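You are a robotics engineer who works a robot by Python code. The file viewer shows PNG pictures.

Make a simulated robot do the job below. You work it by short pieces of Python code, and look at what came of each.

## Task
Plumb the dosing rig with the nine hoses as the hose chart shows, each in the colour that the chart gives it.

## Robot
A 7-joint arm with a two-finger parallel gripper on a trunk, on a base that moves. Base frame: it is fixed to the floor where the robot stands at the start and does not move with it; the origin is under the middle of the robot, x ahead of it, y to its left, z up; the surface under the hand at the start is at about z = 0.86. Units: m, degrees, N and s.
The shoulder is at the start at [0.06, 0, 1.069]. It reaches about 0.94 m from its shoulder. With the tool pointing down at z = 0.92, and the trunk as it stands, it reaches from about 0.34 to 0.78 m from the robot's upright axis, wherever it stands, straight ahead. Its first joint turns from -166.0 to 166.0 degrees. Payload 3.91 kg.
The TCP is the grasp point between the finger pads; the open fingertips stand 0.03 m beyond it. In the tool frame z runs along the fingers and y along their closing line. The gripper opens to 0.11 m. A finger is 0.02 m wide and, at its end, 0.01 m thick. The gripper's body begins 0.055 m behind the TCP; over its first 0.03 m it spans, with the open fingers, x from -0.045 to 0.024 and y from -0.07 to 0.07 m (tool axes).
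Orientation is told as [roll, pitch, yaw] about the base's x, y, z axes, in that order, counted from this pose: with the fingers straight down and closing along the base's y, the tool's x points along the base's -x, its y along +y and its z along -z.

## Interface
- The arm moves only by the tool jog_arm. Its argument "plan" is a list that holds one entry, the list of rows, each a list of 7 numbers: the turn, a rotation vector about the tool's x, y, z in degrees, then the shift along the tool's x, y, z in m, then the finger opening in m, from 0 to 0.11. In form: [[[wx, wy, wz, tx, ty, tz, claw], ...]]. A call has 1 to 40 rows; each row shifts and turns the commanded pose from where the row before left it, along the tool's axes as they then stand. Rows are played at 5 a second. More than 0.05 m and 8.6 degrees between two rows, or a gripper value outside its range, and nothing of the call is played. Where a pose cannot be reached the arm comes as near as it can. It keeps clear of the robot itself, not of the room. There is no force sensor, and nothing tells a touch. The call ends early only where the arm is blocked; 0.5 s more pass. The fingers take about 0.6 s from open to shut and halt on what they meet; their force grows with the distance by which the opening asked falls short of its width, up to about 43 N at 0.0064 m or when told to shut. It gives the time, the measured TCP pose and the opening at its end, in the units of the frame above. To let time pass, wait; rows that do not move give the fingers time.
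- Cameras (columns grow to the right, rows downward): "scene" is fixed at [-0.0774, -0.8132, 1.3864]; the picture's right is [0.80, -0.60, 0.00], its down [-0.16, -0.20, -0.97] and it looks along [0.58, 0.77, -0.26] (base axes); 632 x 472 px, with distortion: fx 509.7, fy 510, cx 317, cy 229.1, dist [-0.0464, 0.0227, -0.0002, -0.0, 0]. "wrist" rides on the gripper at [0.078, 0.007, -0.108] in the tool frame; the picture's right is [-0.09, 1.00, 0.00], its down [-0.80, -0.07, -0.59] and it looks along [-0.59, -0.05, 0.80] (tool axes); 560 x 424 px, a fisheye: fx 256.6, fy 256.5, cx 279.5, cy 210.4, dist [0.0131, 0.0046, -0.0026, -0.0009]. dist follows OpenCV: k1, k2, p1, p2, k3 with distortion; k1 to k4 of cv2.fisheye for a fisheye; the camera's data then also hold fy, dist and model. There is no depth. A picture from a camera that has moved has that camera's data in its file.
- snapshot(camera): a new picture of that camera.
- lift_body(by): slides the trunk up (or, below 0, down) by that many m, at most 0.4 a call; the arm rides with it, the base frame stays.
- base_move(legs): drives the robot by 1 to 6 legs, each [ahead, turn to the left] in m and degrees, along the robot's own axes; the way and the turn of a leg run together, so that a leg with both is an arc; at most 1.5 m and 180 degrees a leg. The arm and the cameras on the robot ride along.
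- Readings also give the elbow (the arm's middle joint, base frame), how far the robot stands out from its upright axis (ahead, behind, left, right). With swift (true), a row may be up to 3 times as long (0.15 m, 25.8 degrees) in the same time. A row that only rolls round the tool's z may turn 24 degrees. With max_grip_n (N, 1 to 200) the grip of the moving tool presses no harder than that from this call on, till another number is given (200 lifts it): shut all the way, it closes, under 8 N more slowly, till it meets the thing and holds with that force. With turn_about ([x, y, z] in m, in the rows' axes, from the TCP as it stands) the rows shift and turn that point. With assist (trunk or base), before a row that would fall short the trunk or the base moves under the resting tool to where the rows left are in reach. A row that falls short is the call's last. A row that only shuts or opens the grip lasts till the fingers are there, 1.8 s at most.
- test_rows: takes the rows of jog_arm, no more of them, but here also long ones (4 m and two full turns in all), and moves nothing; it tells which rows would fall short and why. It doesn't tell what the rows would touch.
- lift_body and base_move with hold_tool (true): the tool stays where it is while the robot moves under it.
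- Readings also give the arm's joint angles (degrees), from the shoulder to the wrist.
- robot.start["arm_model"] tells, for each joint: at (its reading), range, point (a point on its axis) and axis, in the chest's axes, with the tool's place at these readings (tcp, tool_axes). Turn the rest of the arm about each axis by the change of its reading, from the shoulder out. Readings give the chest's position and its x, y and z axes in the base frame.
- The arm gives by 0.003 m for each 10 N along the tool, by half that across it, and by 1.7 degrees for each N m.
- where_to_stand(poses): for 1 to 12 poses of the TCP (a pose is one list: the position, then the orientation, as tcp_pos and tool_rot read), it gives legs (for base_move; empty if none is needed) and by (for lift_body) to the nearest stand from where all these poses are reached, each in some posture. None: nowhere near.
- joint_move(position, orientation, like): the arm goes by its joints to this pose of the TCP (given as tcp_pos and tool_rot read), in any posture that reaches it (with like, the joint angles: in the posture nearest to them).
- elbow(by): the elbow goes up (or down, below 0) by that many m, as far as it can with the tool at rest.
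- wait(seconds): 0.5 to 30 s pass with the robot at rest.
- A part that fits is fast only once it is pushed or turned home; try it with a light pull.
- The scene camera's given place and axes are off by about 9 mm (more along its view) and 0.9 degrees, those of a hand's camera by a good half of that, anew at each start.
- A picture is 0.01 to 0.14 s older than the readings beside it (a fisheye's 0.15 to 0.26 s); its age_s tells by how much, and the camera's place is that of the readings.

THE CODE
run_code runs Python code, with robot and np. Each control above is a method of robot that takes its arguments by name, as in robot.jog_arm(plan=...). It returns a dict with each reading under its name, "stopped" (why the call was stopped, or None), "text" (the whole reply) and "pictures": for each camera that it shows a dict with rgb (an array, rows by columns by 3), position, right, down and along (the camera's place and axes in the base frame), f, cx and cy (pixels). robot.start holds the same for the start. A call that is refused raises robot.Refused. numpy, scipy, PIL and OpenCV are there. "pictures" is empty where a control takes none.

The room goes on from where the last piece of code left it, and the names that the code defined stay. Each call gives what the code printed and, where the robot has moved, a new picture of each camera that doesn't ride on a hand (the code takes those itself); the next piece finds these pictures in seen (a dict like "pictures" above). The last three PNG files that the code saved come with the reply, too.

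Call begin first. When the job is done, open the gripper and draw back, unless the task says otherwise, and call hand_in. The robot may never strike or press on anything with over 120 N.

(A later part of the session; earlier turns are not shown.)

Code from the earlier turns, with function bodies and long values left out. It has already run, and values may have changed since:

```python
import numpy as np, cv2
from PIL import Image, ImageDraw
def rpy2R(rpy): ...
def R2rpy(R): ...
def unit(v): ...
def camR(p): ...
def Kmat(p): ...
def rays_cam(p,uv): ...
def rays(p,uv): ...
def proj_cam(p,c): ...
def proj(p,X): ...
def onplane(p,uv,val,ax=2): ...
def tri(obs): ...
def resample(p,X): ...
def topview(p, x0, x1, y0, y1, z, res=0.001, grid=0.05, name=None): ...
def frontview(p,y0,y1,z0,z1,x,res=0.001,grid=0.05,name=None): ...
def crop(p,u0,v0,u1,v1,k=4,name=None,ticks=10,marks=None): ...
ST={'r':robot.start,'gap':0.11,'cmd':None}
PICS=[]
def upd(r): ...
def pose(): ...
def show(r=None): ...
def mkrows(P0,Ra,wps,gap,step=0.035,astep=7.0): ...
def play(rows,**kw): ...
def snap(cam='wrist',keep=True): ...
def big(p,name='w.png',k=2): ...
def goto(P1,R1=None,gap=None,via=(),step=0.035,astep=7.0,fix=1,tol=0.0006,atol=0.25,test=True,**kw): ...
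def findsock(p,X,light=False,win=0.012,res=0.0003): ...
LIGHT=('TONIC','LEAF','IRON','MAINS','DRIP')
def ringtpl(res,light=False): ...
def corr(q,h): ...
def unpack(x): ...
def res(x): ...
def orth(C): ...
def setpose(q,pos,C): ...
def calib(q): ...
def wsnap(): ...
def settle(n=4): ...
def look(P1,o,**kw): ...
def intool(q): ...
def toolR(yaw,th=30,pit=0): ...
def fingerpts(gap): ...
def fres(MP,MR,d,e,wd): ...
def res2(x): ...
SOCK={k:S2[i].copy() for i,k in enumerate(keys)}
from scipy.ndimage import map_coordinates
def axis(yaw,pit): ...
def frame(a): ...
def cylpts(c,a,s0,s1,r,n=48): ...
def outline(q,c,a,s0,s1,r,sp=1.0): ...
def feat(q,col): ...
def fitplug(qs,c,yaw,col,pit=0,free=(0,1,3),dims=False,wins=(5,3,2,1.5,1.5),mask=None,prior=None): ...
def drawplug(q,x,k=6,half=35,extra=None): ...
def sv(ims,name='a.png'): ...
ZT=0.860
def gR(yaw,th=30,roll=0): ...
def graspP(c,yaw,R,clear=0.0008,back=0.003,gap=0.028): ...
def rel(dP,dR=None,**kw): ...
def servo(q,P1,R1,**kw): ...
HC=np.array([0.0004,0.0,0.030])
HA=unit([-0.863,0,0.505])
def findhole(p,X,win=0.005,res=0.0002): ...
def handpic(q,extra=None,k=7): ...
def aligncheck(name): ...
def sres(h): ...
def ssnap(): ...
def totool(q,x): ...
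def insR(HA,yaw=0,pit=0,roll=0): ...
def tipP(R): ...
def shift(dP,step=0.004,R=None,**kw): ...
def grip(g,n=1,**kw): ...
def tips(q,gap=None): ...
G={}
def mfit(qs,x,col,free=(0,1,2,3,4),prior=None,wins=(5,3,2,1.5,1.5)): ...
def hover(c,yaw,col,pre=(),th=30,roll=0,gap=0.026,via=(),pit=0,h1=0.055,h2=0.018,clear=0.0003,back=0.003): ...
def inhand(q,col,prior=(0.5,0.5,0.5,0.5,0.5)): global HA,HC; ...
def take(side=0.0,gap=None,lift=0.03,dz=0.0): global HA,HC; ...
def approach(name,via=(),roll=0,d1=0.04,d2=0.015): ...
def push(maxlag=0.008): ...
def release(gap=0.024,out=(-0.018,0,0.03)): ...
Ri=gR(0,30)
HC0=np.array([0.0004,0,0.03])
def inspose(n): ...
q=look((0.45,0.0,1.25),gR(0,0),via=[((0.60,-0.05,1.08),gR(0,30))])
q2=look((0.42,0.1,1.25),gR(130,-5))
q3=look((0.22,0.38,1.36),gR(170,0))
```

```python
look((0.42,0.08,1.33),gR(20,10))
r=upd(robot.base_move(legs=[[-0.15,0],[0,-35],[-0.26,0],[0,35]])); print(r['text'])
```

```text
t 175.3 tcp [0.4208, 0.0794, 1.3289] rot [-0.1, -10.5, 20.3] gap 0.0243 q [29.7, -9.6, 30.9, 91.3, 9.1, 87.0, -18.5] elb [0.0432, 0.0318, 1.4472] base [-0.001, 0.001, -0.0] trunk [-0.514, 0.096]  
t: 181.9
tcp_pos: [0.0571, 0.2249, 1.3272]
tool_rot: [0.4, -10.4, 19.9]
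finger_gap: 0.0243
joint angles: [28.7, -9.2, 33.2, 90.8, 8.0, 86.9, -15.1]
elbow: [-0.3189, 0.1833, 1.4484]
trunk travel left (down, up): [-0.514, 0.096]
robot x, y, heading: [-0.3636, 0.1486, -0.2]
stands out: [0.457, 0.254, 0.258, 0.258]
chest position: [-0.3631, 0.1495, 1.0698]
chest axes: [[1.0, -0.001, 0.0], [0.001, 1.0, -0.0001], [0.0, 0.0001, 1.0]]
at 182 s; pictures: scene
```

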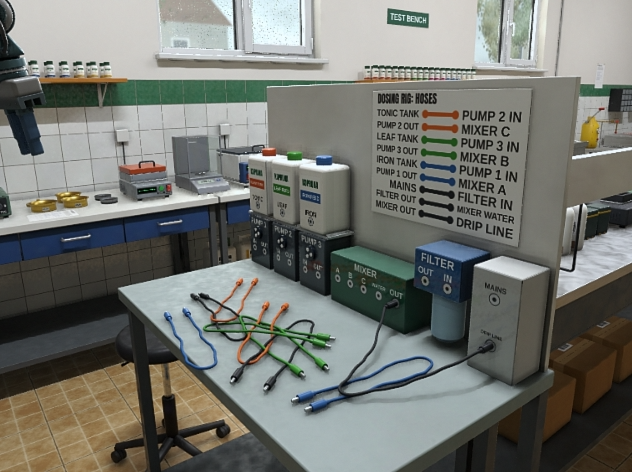

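```python
r=upd(robot.base_move(legs=[[0.368,0]])); print(r['text'])
upd(robot.lift_body(by=-0.1)); settle()
def mapcheck(q,names=None):
    out=[]
    for k,X in SOCK.items():
        uv=proj(q,X)[0]
        if not(20<uv[0]<540 and 8<uv[1]<250) or unit(X-q['position'])[0]<0.6: continue
        u,c_,Y=findsock(q,X,k in LIGHT)
        if c_>(0.94 if k not in LIGHT else 0.85): out.append((k,u)); print(k,np.round((Y-X)*1000,1)[1:],end='; ')
    print(); return out
NEW=[]
for P1,o in [((0.58,0.1,1.05),gR(0,35)),((0.60,0.3,1.03),gR(0,35)),((0.60,0.5,1.03),gR(0,35)),((0.58,0.45,1.12),gR(0,40))]:
    q=look(P1,o); NEW.append((q,mapcheck(q)))
```

```text
t: 184.7
tcp_pos: [0.4268, 0.2243, 1.326]
tool_rot: [0.4, -10.4, 19.8]
finger_gap: 0.0243
joint angles: [28.7, -9.2, 33.2, 90.8, 8.0, 86.9, -15.1]
elbow: [0.0515, 0.1818, 1.4482]
trunk travel left (down, up): [-0.514, 0.096]
robot x, y, heading: [0.0094, 0.1493, -0.1]
stands out: [0.457, 0.254, 0.258, 0.258]
chest position: [0.0057, 0.1484, 1.0686]
chest axes: [[1.0, -0.0022, 0.0002], [0.0022, 1.0, -0.0001], [-0.0002, 0.0001, 1.0]]
t 190.1 tcp [0.581, 0.1009, 1.0524] rot [-0.4, -35.0, 0.0] gap 0.0243 q [31.6, 5.5, 26.6, 111.9, 1.3, 28.4, -6.8] elb [0.1378, 0.1278, 1.3437] base [0.0095, 0.1493, -0.1] trunk [-0.414, 0.196]  
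LEAF [ 0.3 -0.4]; P2OUT [-0.2 -0.2]; P3IN [-0.2 -0.2]; P3OUT [-0.1 -0.1]; A [ 0.1 -0.1]; B [-0.  -0.1]; C [-0.  -0.1]; WATER [ 0.1 -0.1]; FOUT [-0.1  0. ]; FIN [-0.1  0. ]; 
t 192.3 tcp [0.5982, 0.3, 1.0302] rot [0.0, -35.2, 0.1] gap 0.0243 q [0.8, 12.8, 24.1, 106.9, -33.6, 31.9, 45.1] elb [0.1864, 0.1625, 1.3284] base [0.0095, 0.1493, -0.1] trunk [-0.414, 0.196]  
TONIC [-0.2  0.6]; P1IN [-0.3  0.7]; P1OUT [-0.2  0.7]; P2IN [-0.2  0.5]; P2OUT [-0.1  0.4]; P3IN [-0.2  0.3]; P3OUT [-0.2  0.3]; A [-0.4  0.2]; B [-0.5  0.2]; C [-0.8  0.1]; 
t 194.9 tcp [0.6, 0.4997, 1.0307] rot [0.3, -34.8, 0.1] gap 0.0243 q [-22.6, 28.4, 25.3, 84.9, -46.5, 50.3, 67.1] elb [0.2557, 0.2439, 1.2888] base [0.0095, 0.1493, -0.1] trunk [-0.414, 0.196]  
P1IN [-0.3  1.4]; P1OUT [-0.2  1.4]; P2IN [0.2 1.4]; P2OUT [0.5 1.4]; P3IN [0.8 1.5]; P3OUT [1.2 1.5]; 
t 196.9 tcp [0.581, 0.4501, 1.1184] rot [-0.1, -39.8, 0.0] gap 0.0243 q [-18.3, 16.9, 25.7, 88.3, -42.7, 51.7, 60.9] elb [0.1958, 0.2073, 1.3234] base [0.0095, 0.1493, -0.1] trunk [-0.414, 0.196]  
TONIC [-0.1 -0.1]; IRON [ 0.6 -0.5]; P1IN [-0.2  0.1]; P1OUT [-0.1  0.1]; P2IN [0.1 0. ]; P2OUT [ 0.4 -0.1]; P3IN [ 0.4 -0.1]; P3OUT [ 0.6 -0.1];
at 197 s; pictures: scene
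```

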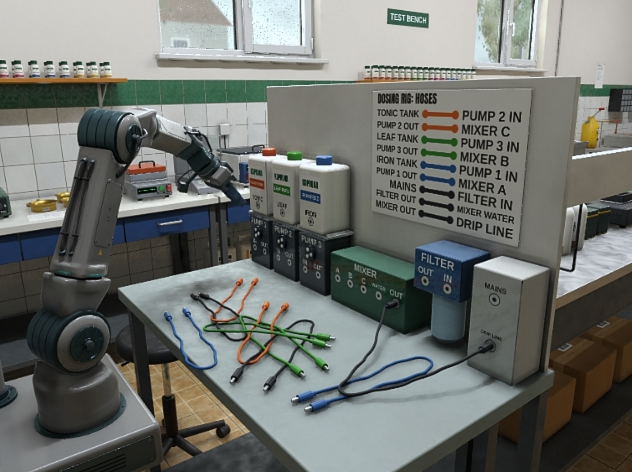

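```python
src12=r'''
def sideview(c,yaw,off=None,h=0.10,th=10,via=()):
    if off is None: off=-50 if yaw>0 else 50
    ST['gap']=max(ST['gap'],0.026); a=axis(yaw+off,0)
    goto(np.array([c[0],c[1],ZT+h])+a*0.012,gR(yaw+off,th),via=via,fix=0); settle(); return wsnap()
def trunk(z):
    by=z-ST['r']['chest position'][2]
    if abs(by)>0.005: r=upd(robot.lift_body(by=float(by),hold_tool=True)); assert not r['stopped'],r['text']
def overview(q,x0=0.26,x1=0.72,y0=-0.38,y1=0.66,res=0.0006,name='t.png'):
    topview(q,x0,x1,y0,y1,0.866,res=res,grid=0.05,name=name)
'''
open('h12.py','w').write(src12); exec(src12)
trunk(0.92)
qa=sideview((0.62,0.415),45)
topview(qa,0.5,0.70,0.3,0.55,0.867,res=0.0004,grid=0.02,name='t.png')
hover((0.618,0.418,0.867),45,'o',pre=[qa])
```

```text
multi [ 0.614   0.4182  0.8672 46.4249 -1.9269] 0.33 [97, 79, 75]
last  [ 0.614   0.4184  0.8672 46.2951 -1.9269] 0.12 [75]
t 204.7 tcp [0.6048, 0.4094, 0.9077] rot [0.1, -30.1, 46.4] gap 0.0262 q [13.5, 32.4, 48.4, 99.5, -24.9, 30.7, -4.1] elb [0.2929, 0.1252, 1.2271] base [0.0095, 0.1493, -0.1] trunk [-0.365, 0.245]
at 205 s; pictures: scene, t.png, a.png
```

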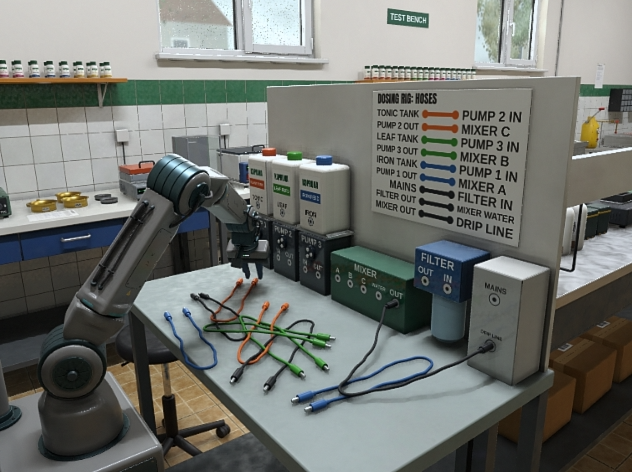

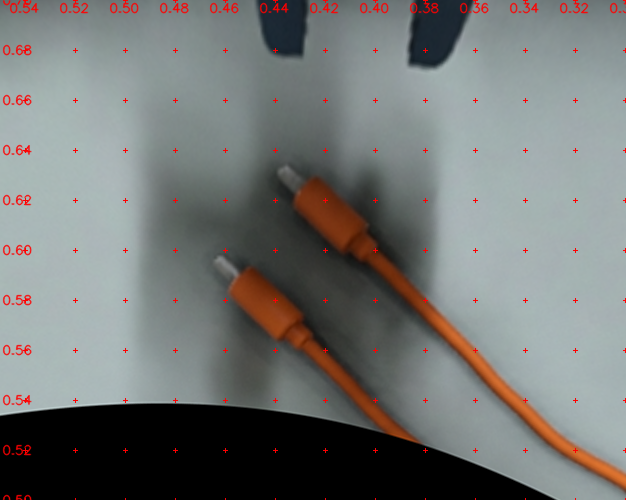

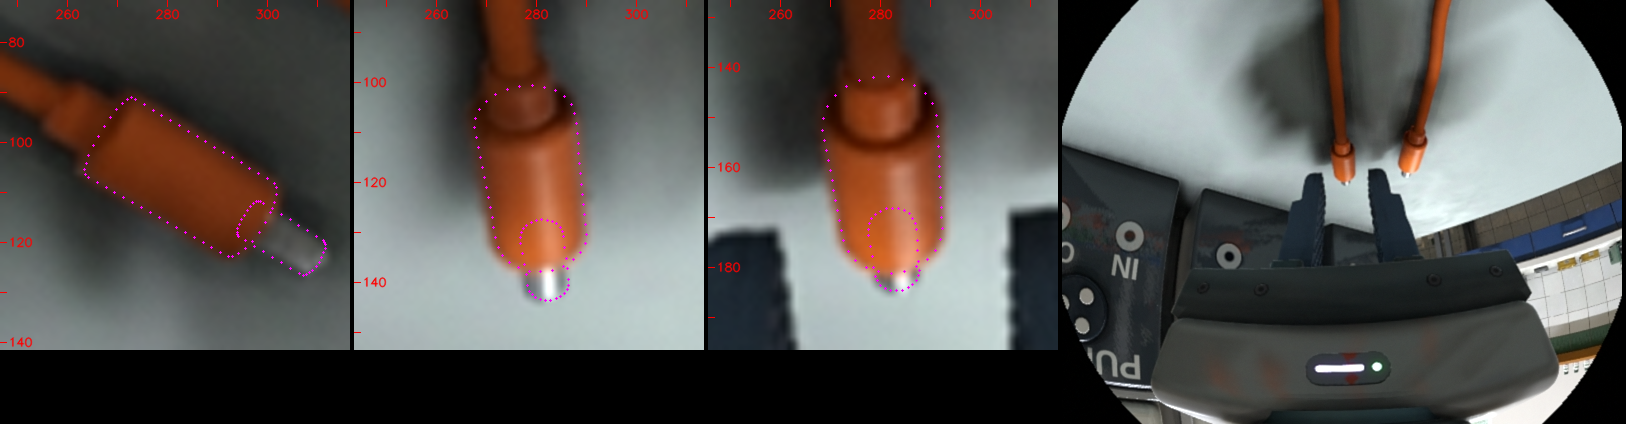

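```python
qs=[NEW[1][0],NEW[2][0],NEW[3][0],calib(PICS[10])]
rows=[]
for xx in (0.7133,0.700,0.690):
    rows.append(np.hstack([frontview(q,0.35,0.48,0.89,1.04,xx,res=0.0004,grid=0.02) for q in qs]))
Image.fromarray(np.vstack(rows)).save('t.png')
take()
```

```text
down: off by [-0.2 -0.   0.9]
x3 [ 0.6146  0.419   0.8672 46.0131 -1.9269] 0.09 [69]
in tool [-0.0002  0.      0.0289] [-0.8484 -0.0001  0.5293]
t 208.8 tcp [0.6051, 0.407, 0.922] rot [-0.1, -30.0, 46.1] gap 0.0134 q [15.0, 31.7, 50.4, 98.8, -25.4, 32.5, -3.2] elb [0.2895, 0.1197, 1.2317] base [0.0095, 0.1493, -0.1] trunk [-0.365, 0.245]  
in hand change mm [-0.1  0.  -0. ] pitch 3.9 0.17 [21]
at 209 s; pictures: scene, t.png, a.png
```

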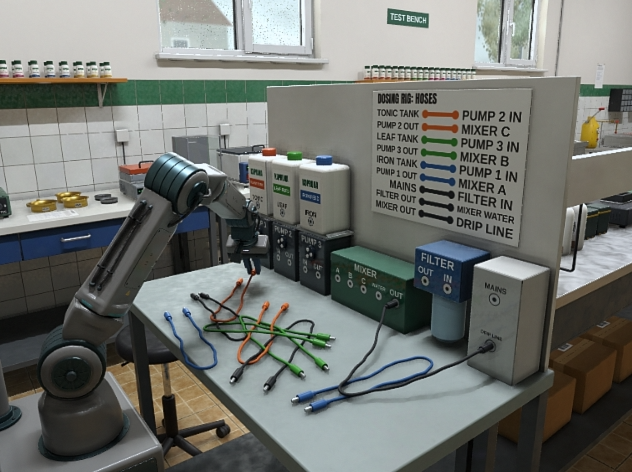

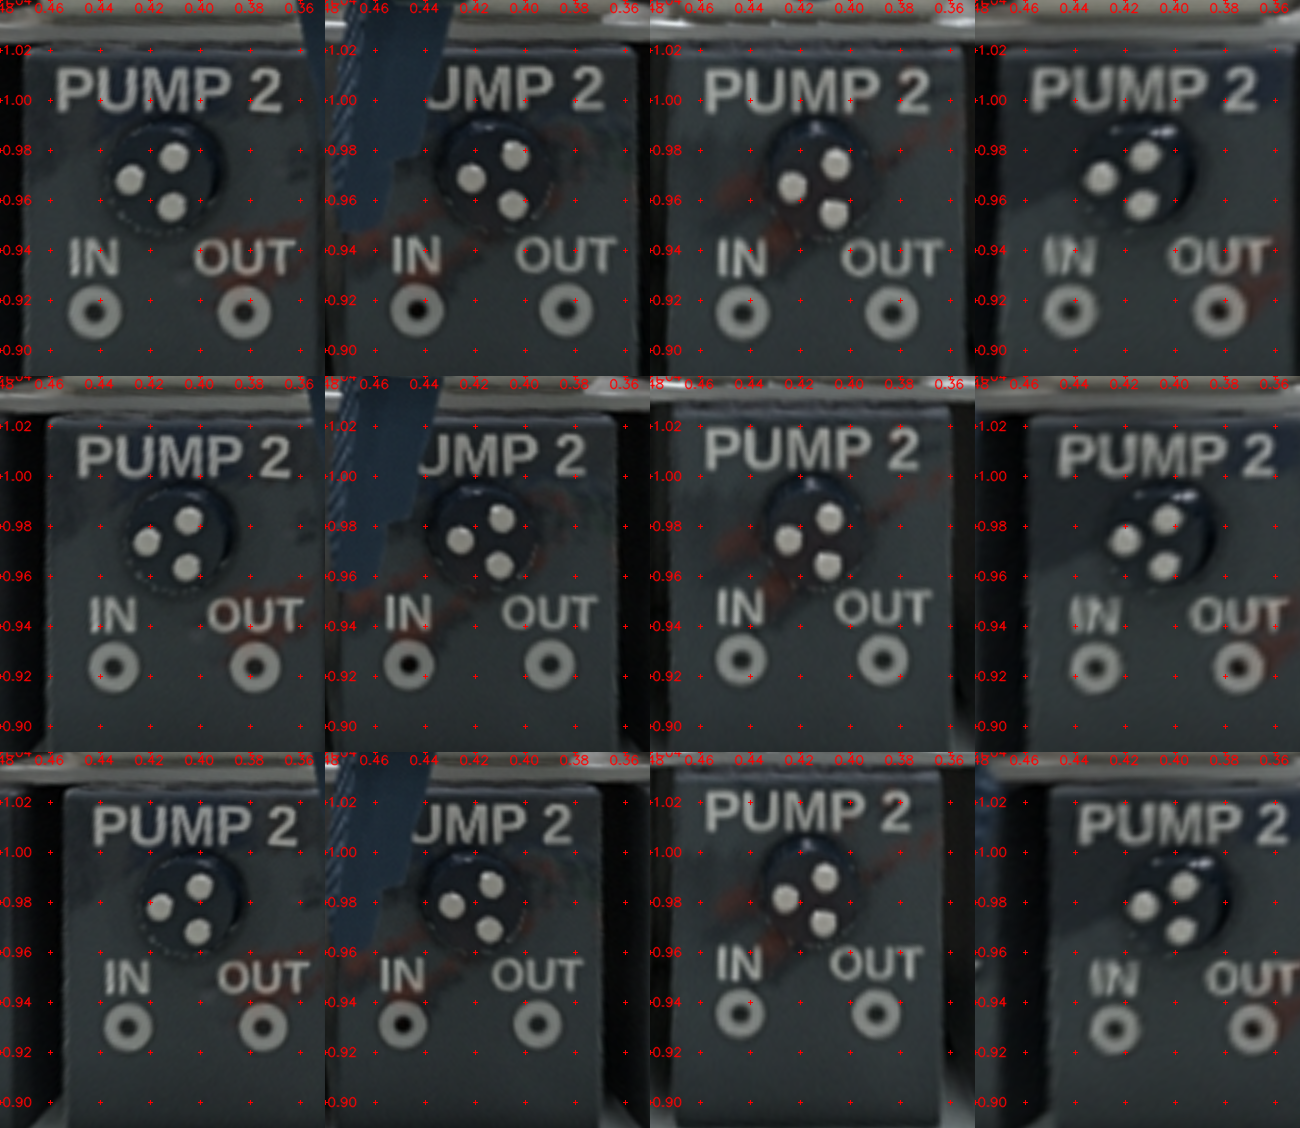

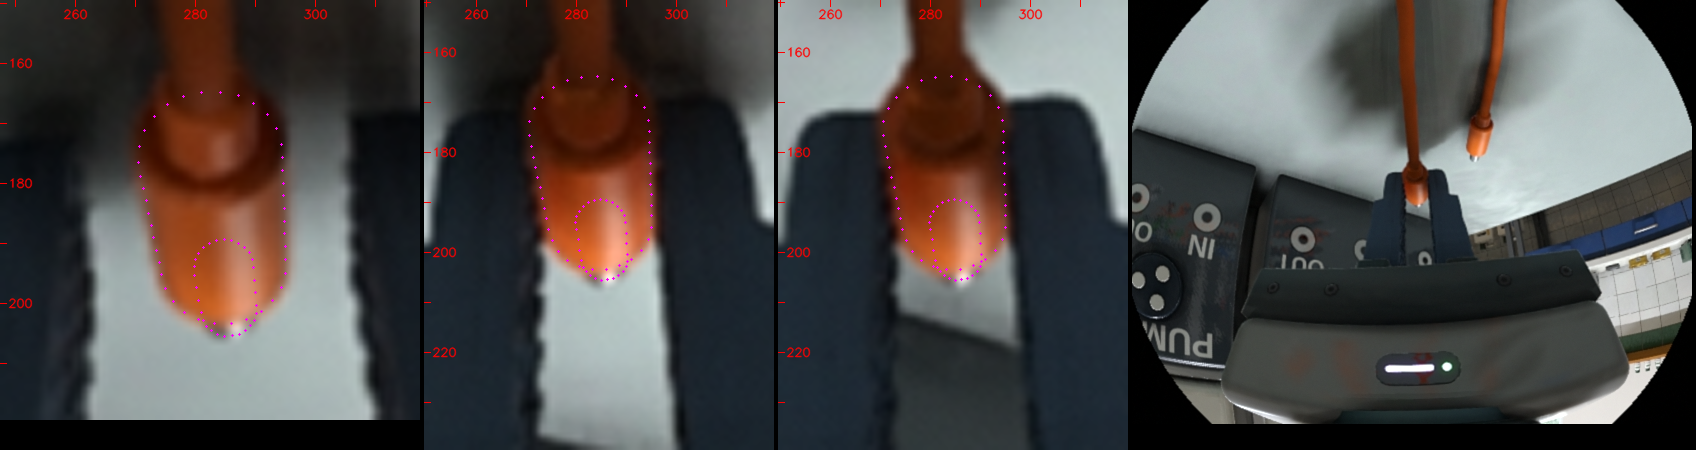

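```python
def adjpitch(dp):
    global HA
    HA=insR(HA).T@axis(0,dp)
adjpitch(1.9); print(HC,HA)
approach('P2IN',via=[((0.615,0.42,0.95),gR(30,30))],d2=0.02)
```

```text
[-0.0002  0.      0.0289] [-0.8655  0.      0.5009]
P2IN hole-map [0.  0.  0.8] score 0.97 hole-tip [40.6 -0.6  0. ] axis yaw 0.2 pitch 0.1
P2IN hole-map [ 0.  -0.6  0.8] score 0.96 hole-tip [19.9  0.3  0.4] axis yaw -0.3 pitch -0.0
t 213.6 tcp [0.6539, 0.4418, 0.9397] rot [0.2, -30.1, -0.3] gap 0.0133 q [-18.3, 32.9, 19.8, 82.3, -37.8, 45.8, 54.9] elb [0.2897, 0.2341, 1.2231] base [0.0095, 0.1493, -0.1] trunk [-0.365, 0.245]  
in hand change mm [-0.2  0.   0.2] pitch 4.8 0.72 [20]
at 214 s; pictures: scene, b.png
```

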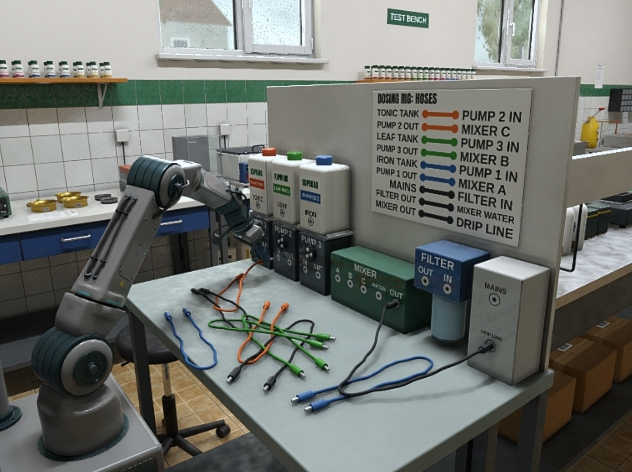

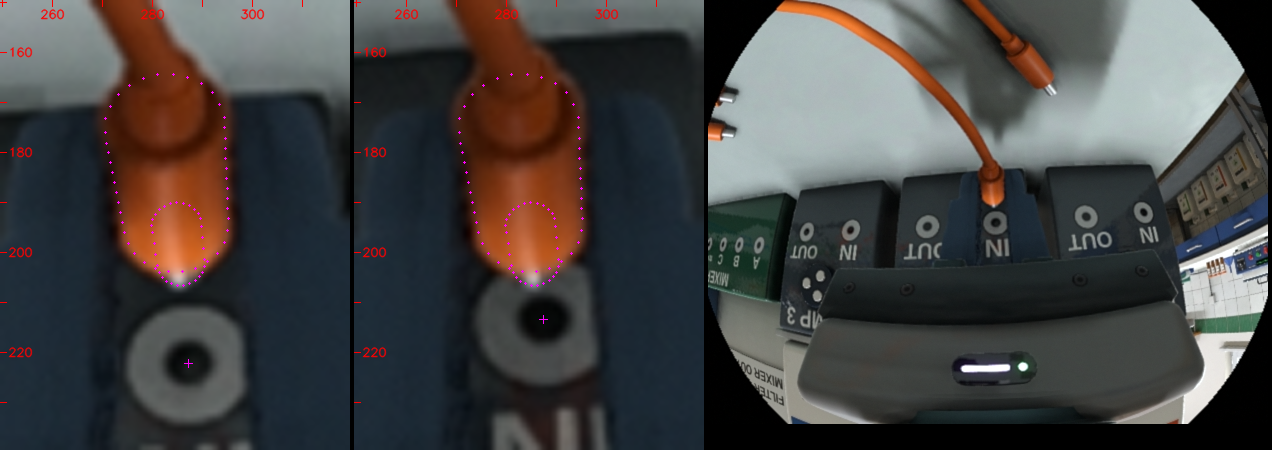

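```python
import matplotlib; matplotlib.use('Agg'); import matplotlib.pyplot as plt
def prof(q):
    v=np.arange(155,215,0.1); u=282.7+(v-172)*0.082
    im=q['rgb'].astype(float)
    return v,np.array([np.mean([map_coordinates(im[...,c],[v,u+d],order=3) for d in(-2,-1,0,1,2)],0) for c in range(3)])
fig,ax=plt.subplots(2,1,figsize=(12,8))
Rl=insR(HA); up=Rl.T@np.array([0,0,1.])
for q,a in zip((G['q5'],G['qal']),ax):
    v,pr=prof(q)
    for c,cc in zip(pr,'rgb'): a.plot(v,c,cc)
    for s,r_ in((-0.013,0.0069),(0.013,0.0069),(0.0255,0.0033),(-0.013,-0.0069)):
        a.axvline(proj(intool(q),HC+HA*s+up*r_)[0][1],c='k',lw=.5)
    a.grid()
plt.savefig('a.png'); plt.close()
sv([crop(q,260,155,305,215,k=14,ticks=5) for q in (G['q5'],G['qal'])],'b.png')
```

```text
Traceback (most recent call last):
  File "code40", line 2, in <module>
    import matplotlib; matplotlib.use('Agg'); import matplotlib.pyplot as plt
    ^^^^^^^^^^^^^^^^^
ModuleNotFoundError: No module named 'matplotlib'
at 214 s; pictures: none, as the robot has not moved
```

```python
def prof(q):
    v=np.arange(155,215,0.1); u=282.7+(v-172)*0.082
    im=q['rgb'].astype(float)
    return v,np.array([np.mean([map_coordinates(im[...,c],[v,u+d],order=3) for d in(-2,-1,0,1,2)],0) for c in range(3)])
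Rl=insR(HA); up=Rl.T@np.array([0,0,1.])
mk=np.array([proj(intool(q),HC+HA*s+up*r_)[0] for s,r_ in((-0.013,0.0069),(0.013,0.0069),(0.0255,0.0033),(-0.013,-0.0069))]); print(mk)
for q in (G['q5'],G['qal']):
    v,pr=prof(q); print(np.round(pr.mean(0)[200:330:5]).astype(int)); print(np.round((pr[0]-pr[2])[440:560:5]).astype(int))
sv([crop(q,260,155,305,215,k=14,ticks=5,marks=mk) for q in (G['q5'],G['qal'])],'b.png')
```

```text
[[283.0166 184.9114]
 [285.3401 203.9276]
 [285.9596 206.5788]
 [281.8502 164.395 ]]
[31 31 31 31 32 33 33 32 30 28 27 27 28 32 37 42 47 54 62 71 78 82 83 85 86 87]
[133 136 139 141 142 141 138 131 119 103  83  60  39  21   8  -1  -5  -8  -8  -8  -8  -8  -8  -8]
[57 57 58 58 58 55 50 45 39 35 32 32 36 44 53 62 70 76 82 86 88 89 89 89 90 90]
[137 139 139 139 138 135 130 121 109  92  72  51  32  17   6   0  -3  -4  -4  -3  -2  -2  -2  -1]
at 214 s; pictures: b.png
```

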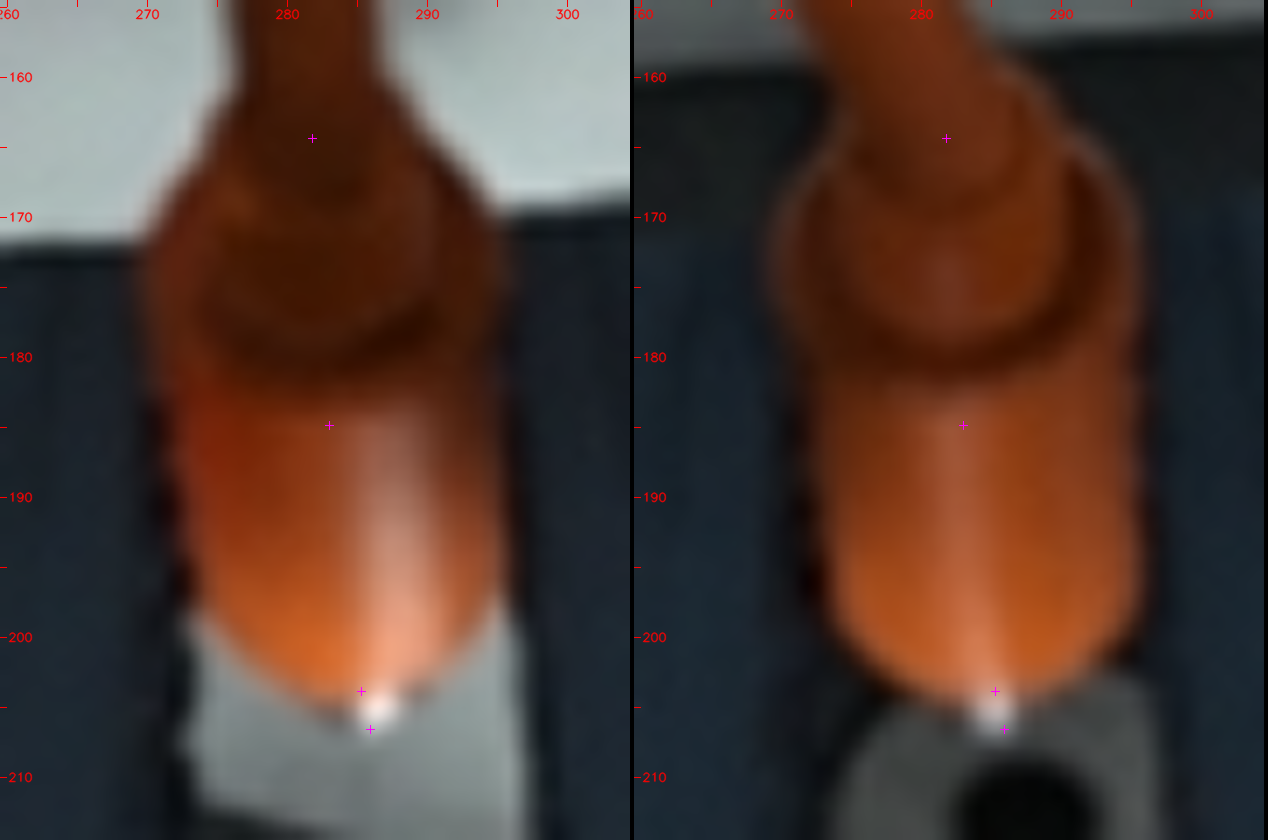

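```python
G['d']=G['d']+[0,0,0.0003]
if push(): release()
```

```text
cmd 5.0 depth 4.0 lag [ 1.  -2.1  2.1] [0.1, -29.8, -0.4] 0.0133 
 cmd 16.5 depth 12.7 lag [ 3.8 -1.3  0.7] [0.1, -29.3, -0.4] 0.0133 
 cmd 18.5 depth 13.8 lag [ 4.7 -1.9  1.1] [0.0, -29.3, -0.3] 0.0133 
 cmd 20.5 depth 13.9 lag [ 6.6 -1.9  1. ] [0.1, -29.2, -0.3] 0.0133 
 cmd 11.9 depth 13.4 lag [-1.5 -1.7  1.5] [0.4, -29.9, -0.5] 0.0133 
 cmd 13.9 depth 13.5 lag [ 0.4 -1.8  1.5] [0.4, -30.0, -0.4] 0.0133 
HOME
seated: centre off mm [5.  0.8 0. ] 0.4 [61]
at 225 s; pictures: scene, c.png
```

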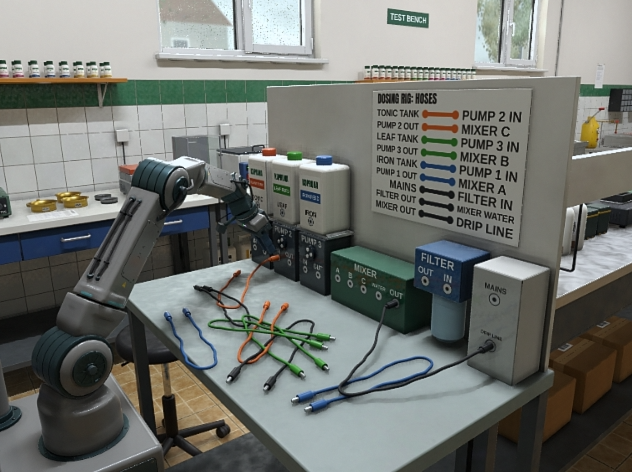

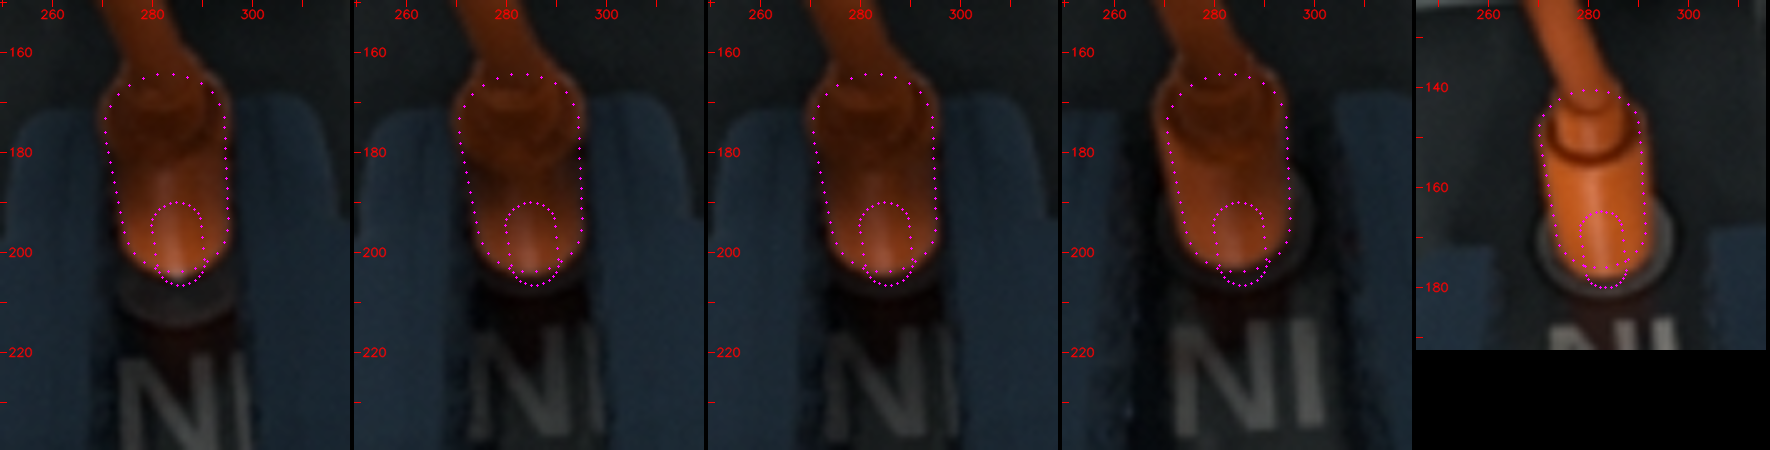

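```python
def ov(y=0.2,x=0.50,z=1.13,th=-5,via=(),half=0.40):
    P,R=pose()
    if not via and P[2]<1.05: via=[((min(P[0],0.60),P[1],1.06),R)]
    goto((x,y,z),gR(0,th),via=via,fix=0); settle(); q=wsnap()
    overview(q,y0=max(-0.38,y-half),y1=min(0.66,y+half),res=0.0005); return q
qo=ov(0.25)
```

```text
at 228 s; pictures: scene, t.png
```

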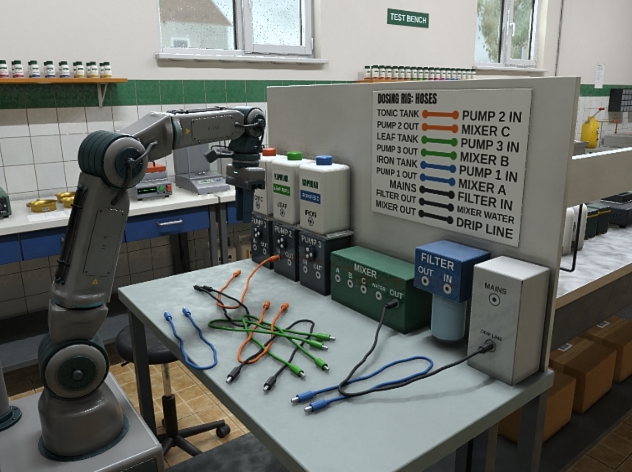

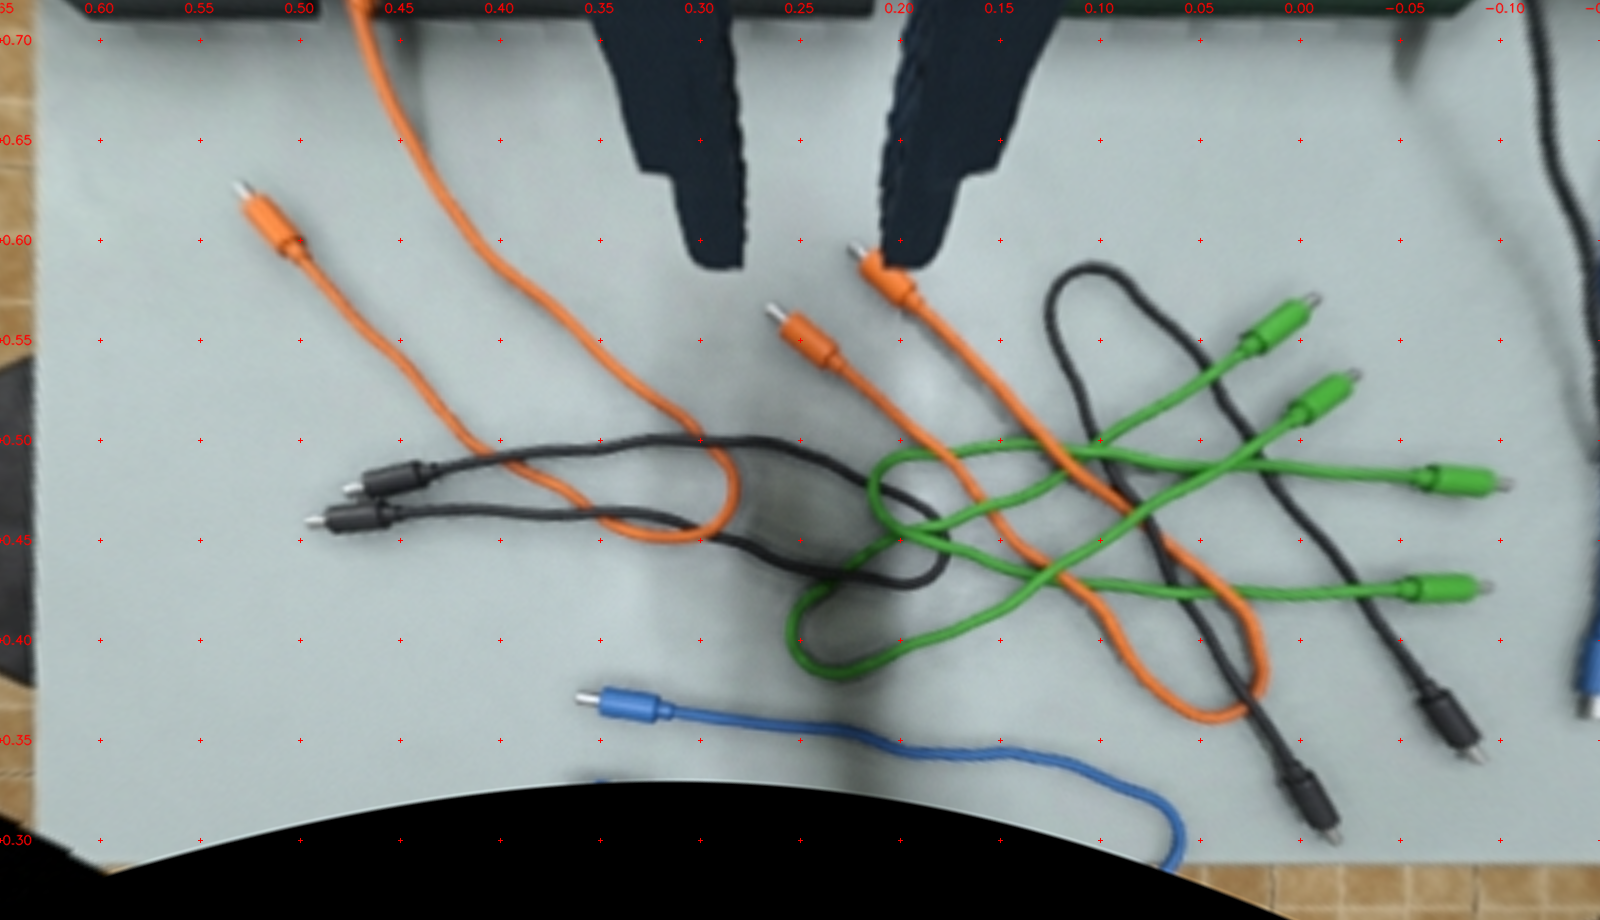

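```python
src13=r'''
def prep(c,yaw,col,off=None,via=(),z=0.867,**kw):
    P,R=pose()
    if not via and P[2]<1.0: via=[((min(P[0],0.60),P[1],1.02),R)]
    qa=sideview(c,yaw,off,via=via)
    topview(qa,c[0]-0.07,c[0]+0.07,c[1]-0.09,c[1]+0.09,0.867,res=0.0003,grid=0.02,name='t.png')
    hover((c[0],c[1],z),yaw,col,pre=[qa],**kw)
    x=G['x']
    if x[2]<0.8685 and abs(x[4])<3.0: x[4]*=0.3
'''
open('h13.py','w').write(src13); exec(src13)
prep((0.557,0.008),-55,'g')
```

```text
multi [  0.5563   0.0136   0.8671 -54.0216  -2.011 ] 0.18 [95, 79, 75]
last  [  0.5564   0.0133   0.8671 -54.2423  -2.011 ] 0.27 [75]
t 235.3 tcp [0.5468, 0.0234, 0.9095] rot [0.3, -29.7, -54.6] gap 0.0263 q [4.3, 13.8, -1.6, 115.4, -38.0, 36.0, 76.8] elb [0.1955, 0.1386, 1.2796] base [0.0095, 0.1492, -0.1] trunk [-0.365, 0.245]
at 235 s; pictures: scene, t.png, a.png
```

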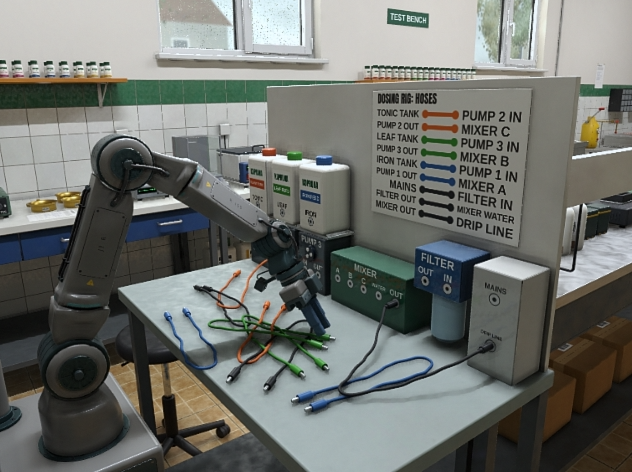

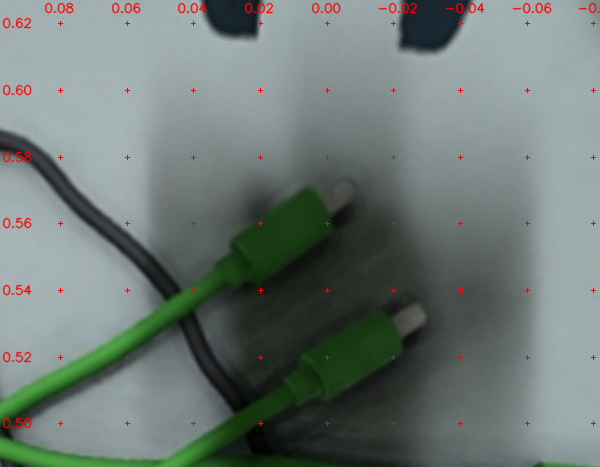

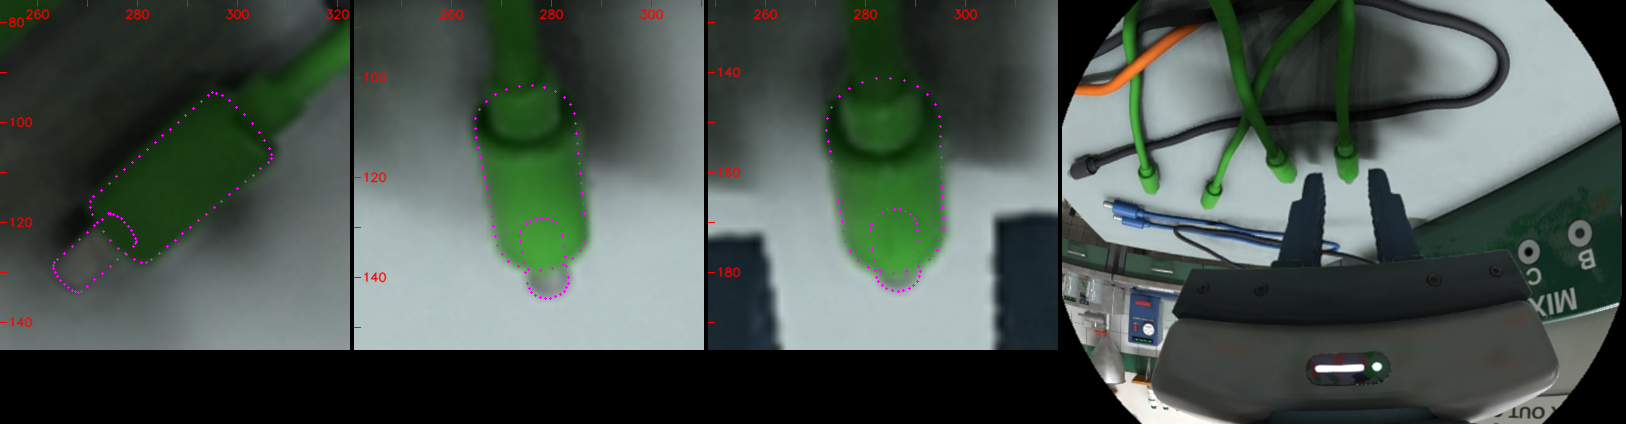

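```python
take()
approach('B',via=[((0.58,0.06,0.955),gR(-30,30))],d2=0.02)
```

```text
down: off by [ 0.8  1.7 -0.3]
x3 [  0.5565   0.014    0.8671 -54.0015  -0.6033] 0.27 [71]
in tool [-0.0003 -0.0011  0.0277] [-0.8609 -0.004   0.5087]
t 239.1 tcp [0.549, 0.0264, 0.9209] rot [-0.2, -30.0, -53.7] gap 0.0135 q [4.1, 13.2, -1.4, 114.3, -37.1, 37.7, 75.1] elb [0.1902, 0.1378, 1.2799] base [0.0095, 0.1492, -0.1] trunk [-0.365, 0.245]  
in hand change mm [1.1 0.  0. ] pitch -2.0 0.2 [21]
B hole-map [ 0.   0.4 -0.2] score 0.98 hole-tip [39.   2.4 -0.1] axis yaw -0.1 pitch 0.1
B hole-map [0.  0.4 0.2] score 0.96 hole-tip [20.6 -0.3  0.2] axis yaw -0.1 pitch -0.1
t 244.8 tcp [0.6533, 0.1087, 0.9544] rot [-0.3, -30.5, 0.0] gap 0.0135 q [22.2, 20.3, 22.3, 100.0, -11.9, 31.0, 5.3] elb [0.2255, 0.0996, 1.2649] base [0.0095, 0.1492, -0.1] trunk [-0.365, 0.245]  
in hand change mm [0.2 0.  0.8] pitch -0.0 0.19 [15]
at 245 s; pictures: scene, a.png, b.png
```

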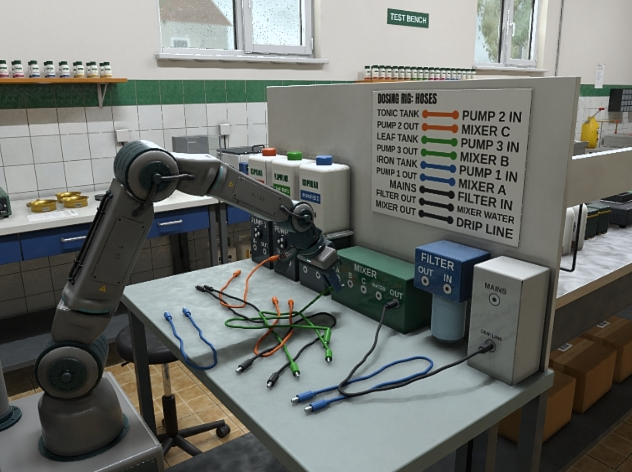

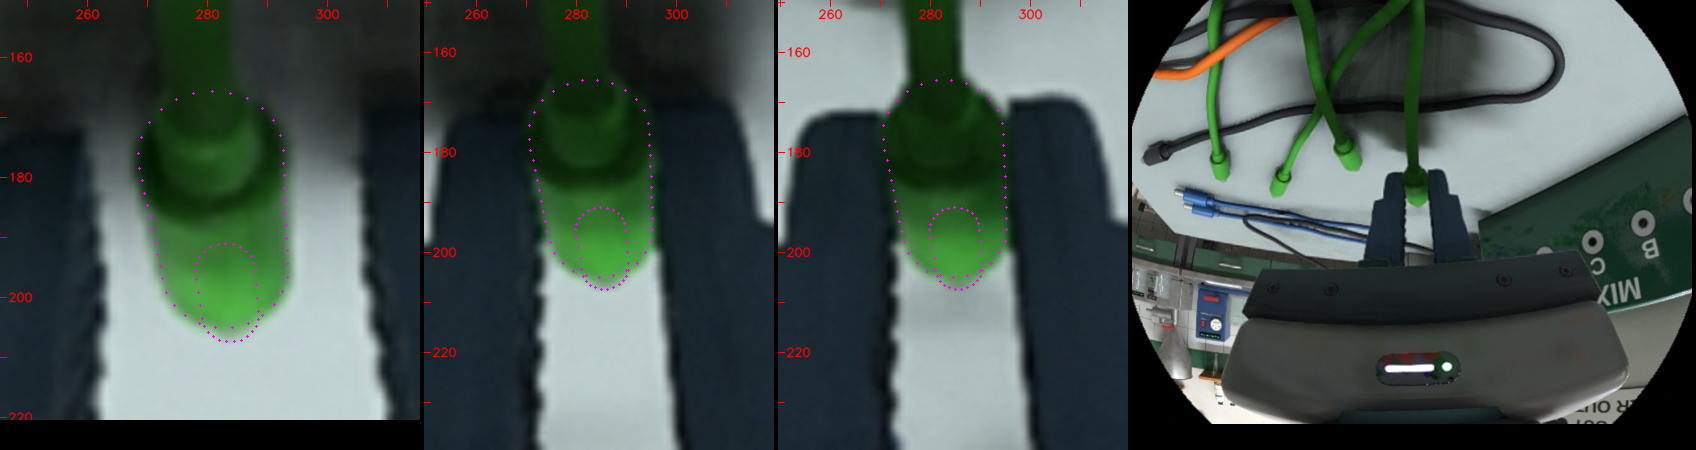

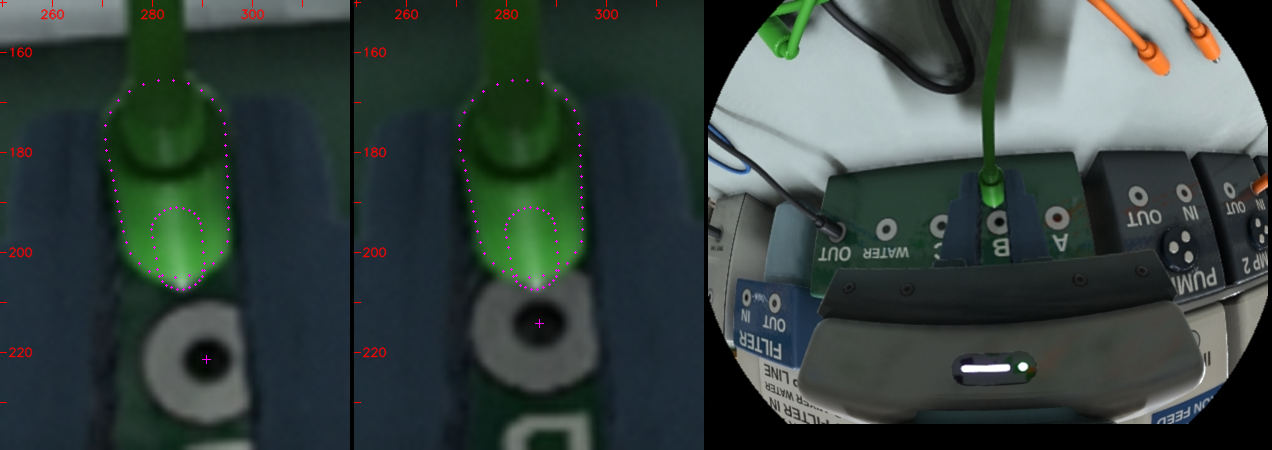

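```python
G['d']=G['d']+[0,0,-0.0003]
if push():
    release(); qo=ov(0.15)
```

```text
cmd 5.0 depth 3.3 lag [ 1.7  0.1 -0.1] [-0.2, -30.3, 0.0] 0.0135 
 cmd 16.5 depth 13.1 lag [ 3.4  0.3 -0.5] [-0.2, -30.0, 0.0] 0.0135 
 cmd 18.5 depth 13.2 lag [ 5.3  0.3 -0.6] [-0.2, -29.7, 0.0] 0.0135 
 cmd 11.2 depth 12.8 lag [-1.6  0.3  0. ] [-0.2, -30.6, -0.1] 0.0135 
 cmd 13.2 depth 12.9 lag [ 0.3  0.4 -0.1] [-0.2, -30.6, 0.0] 0.0135 
HOME
seated: centre off mm [2.4 0.5 0. ] 0.3 [68]
at 259 s; pictures: scene, c.png, t.png
```

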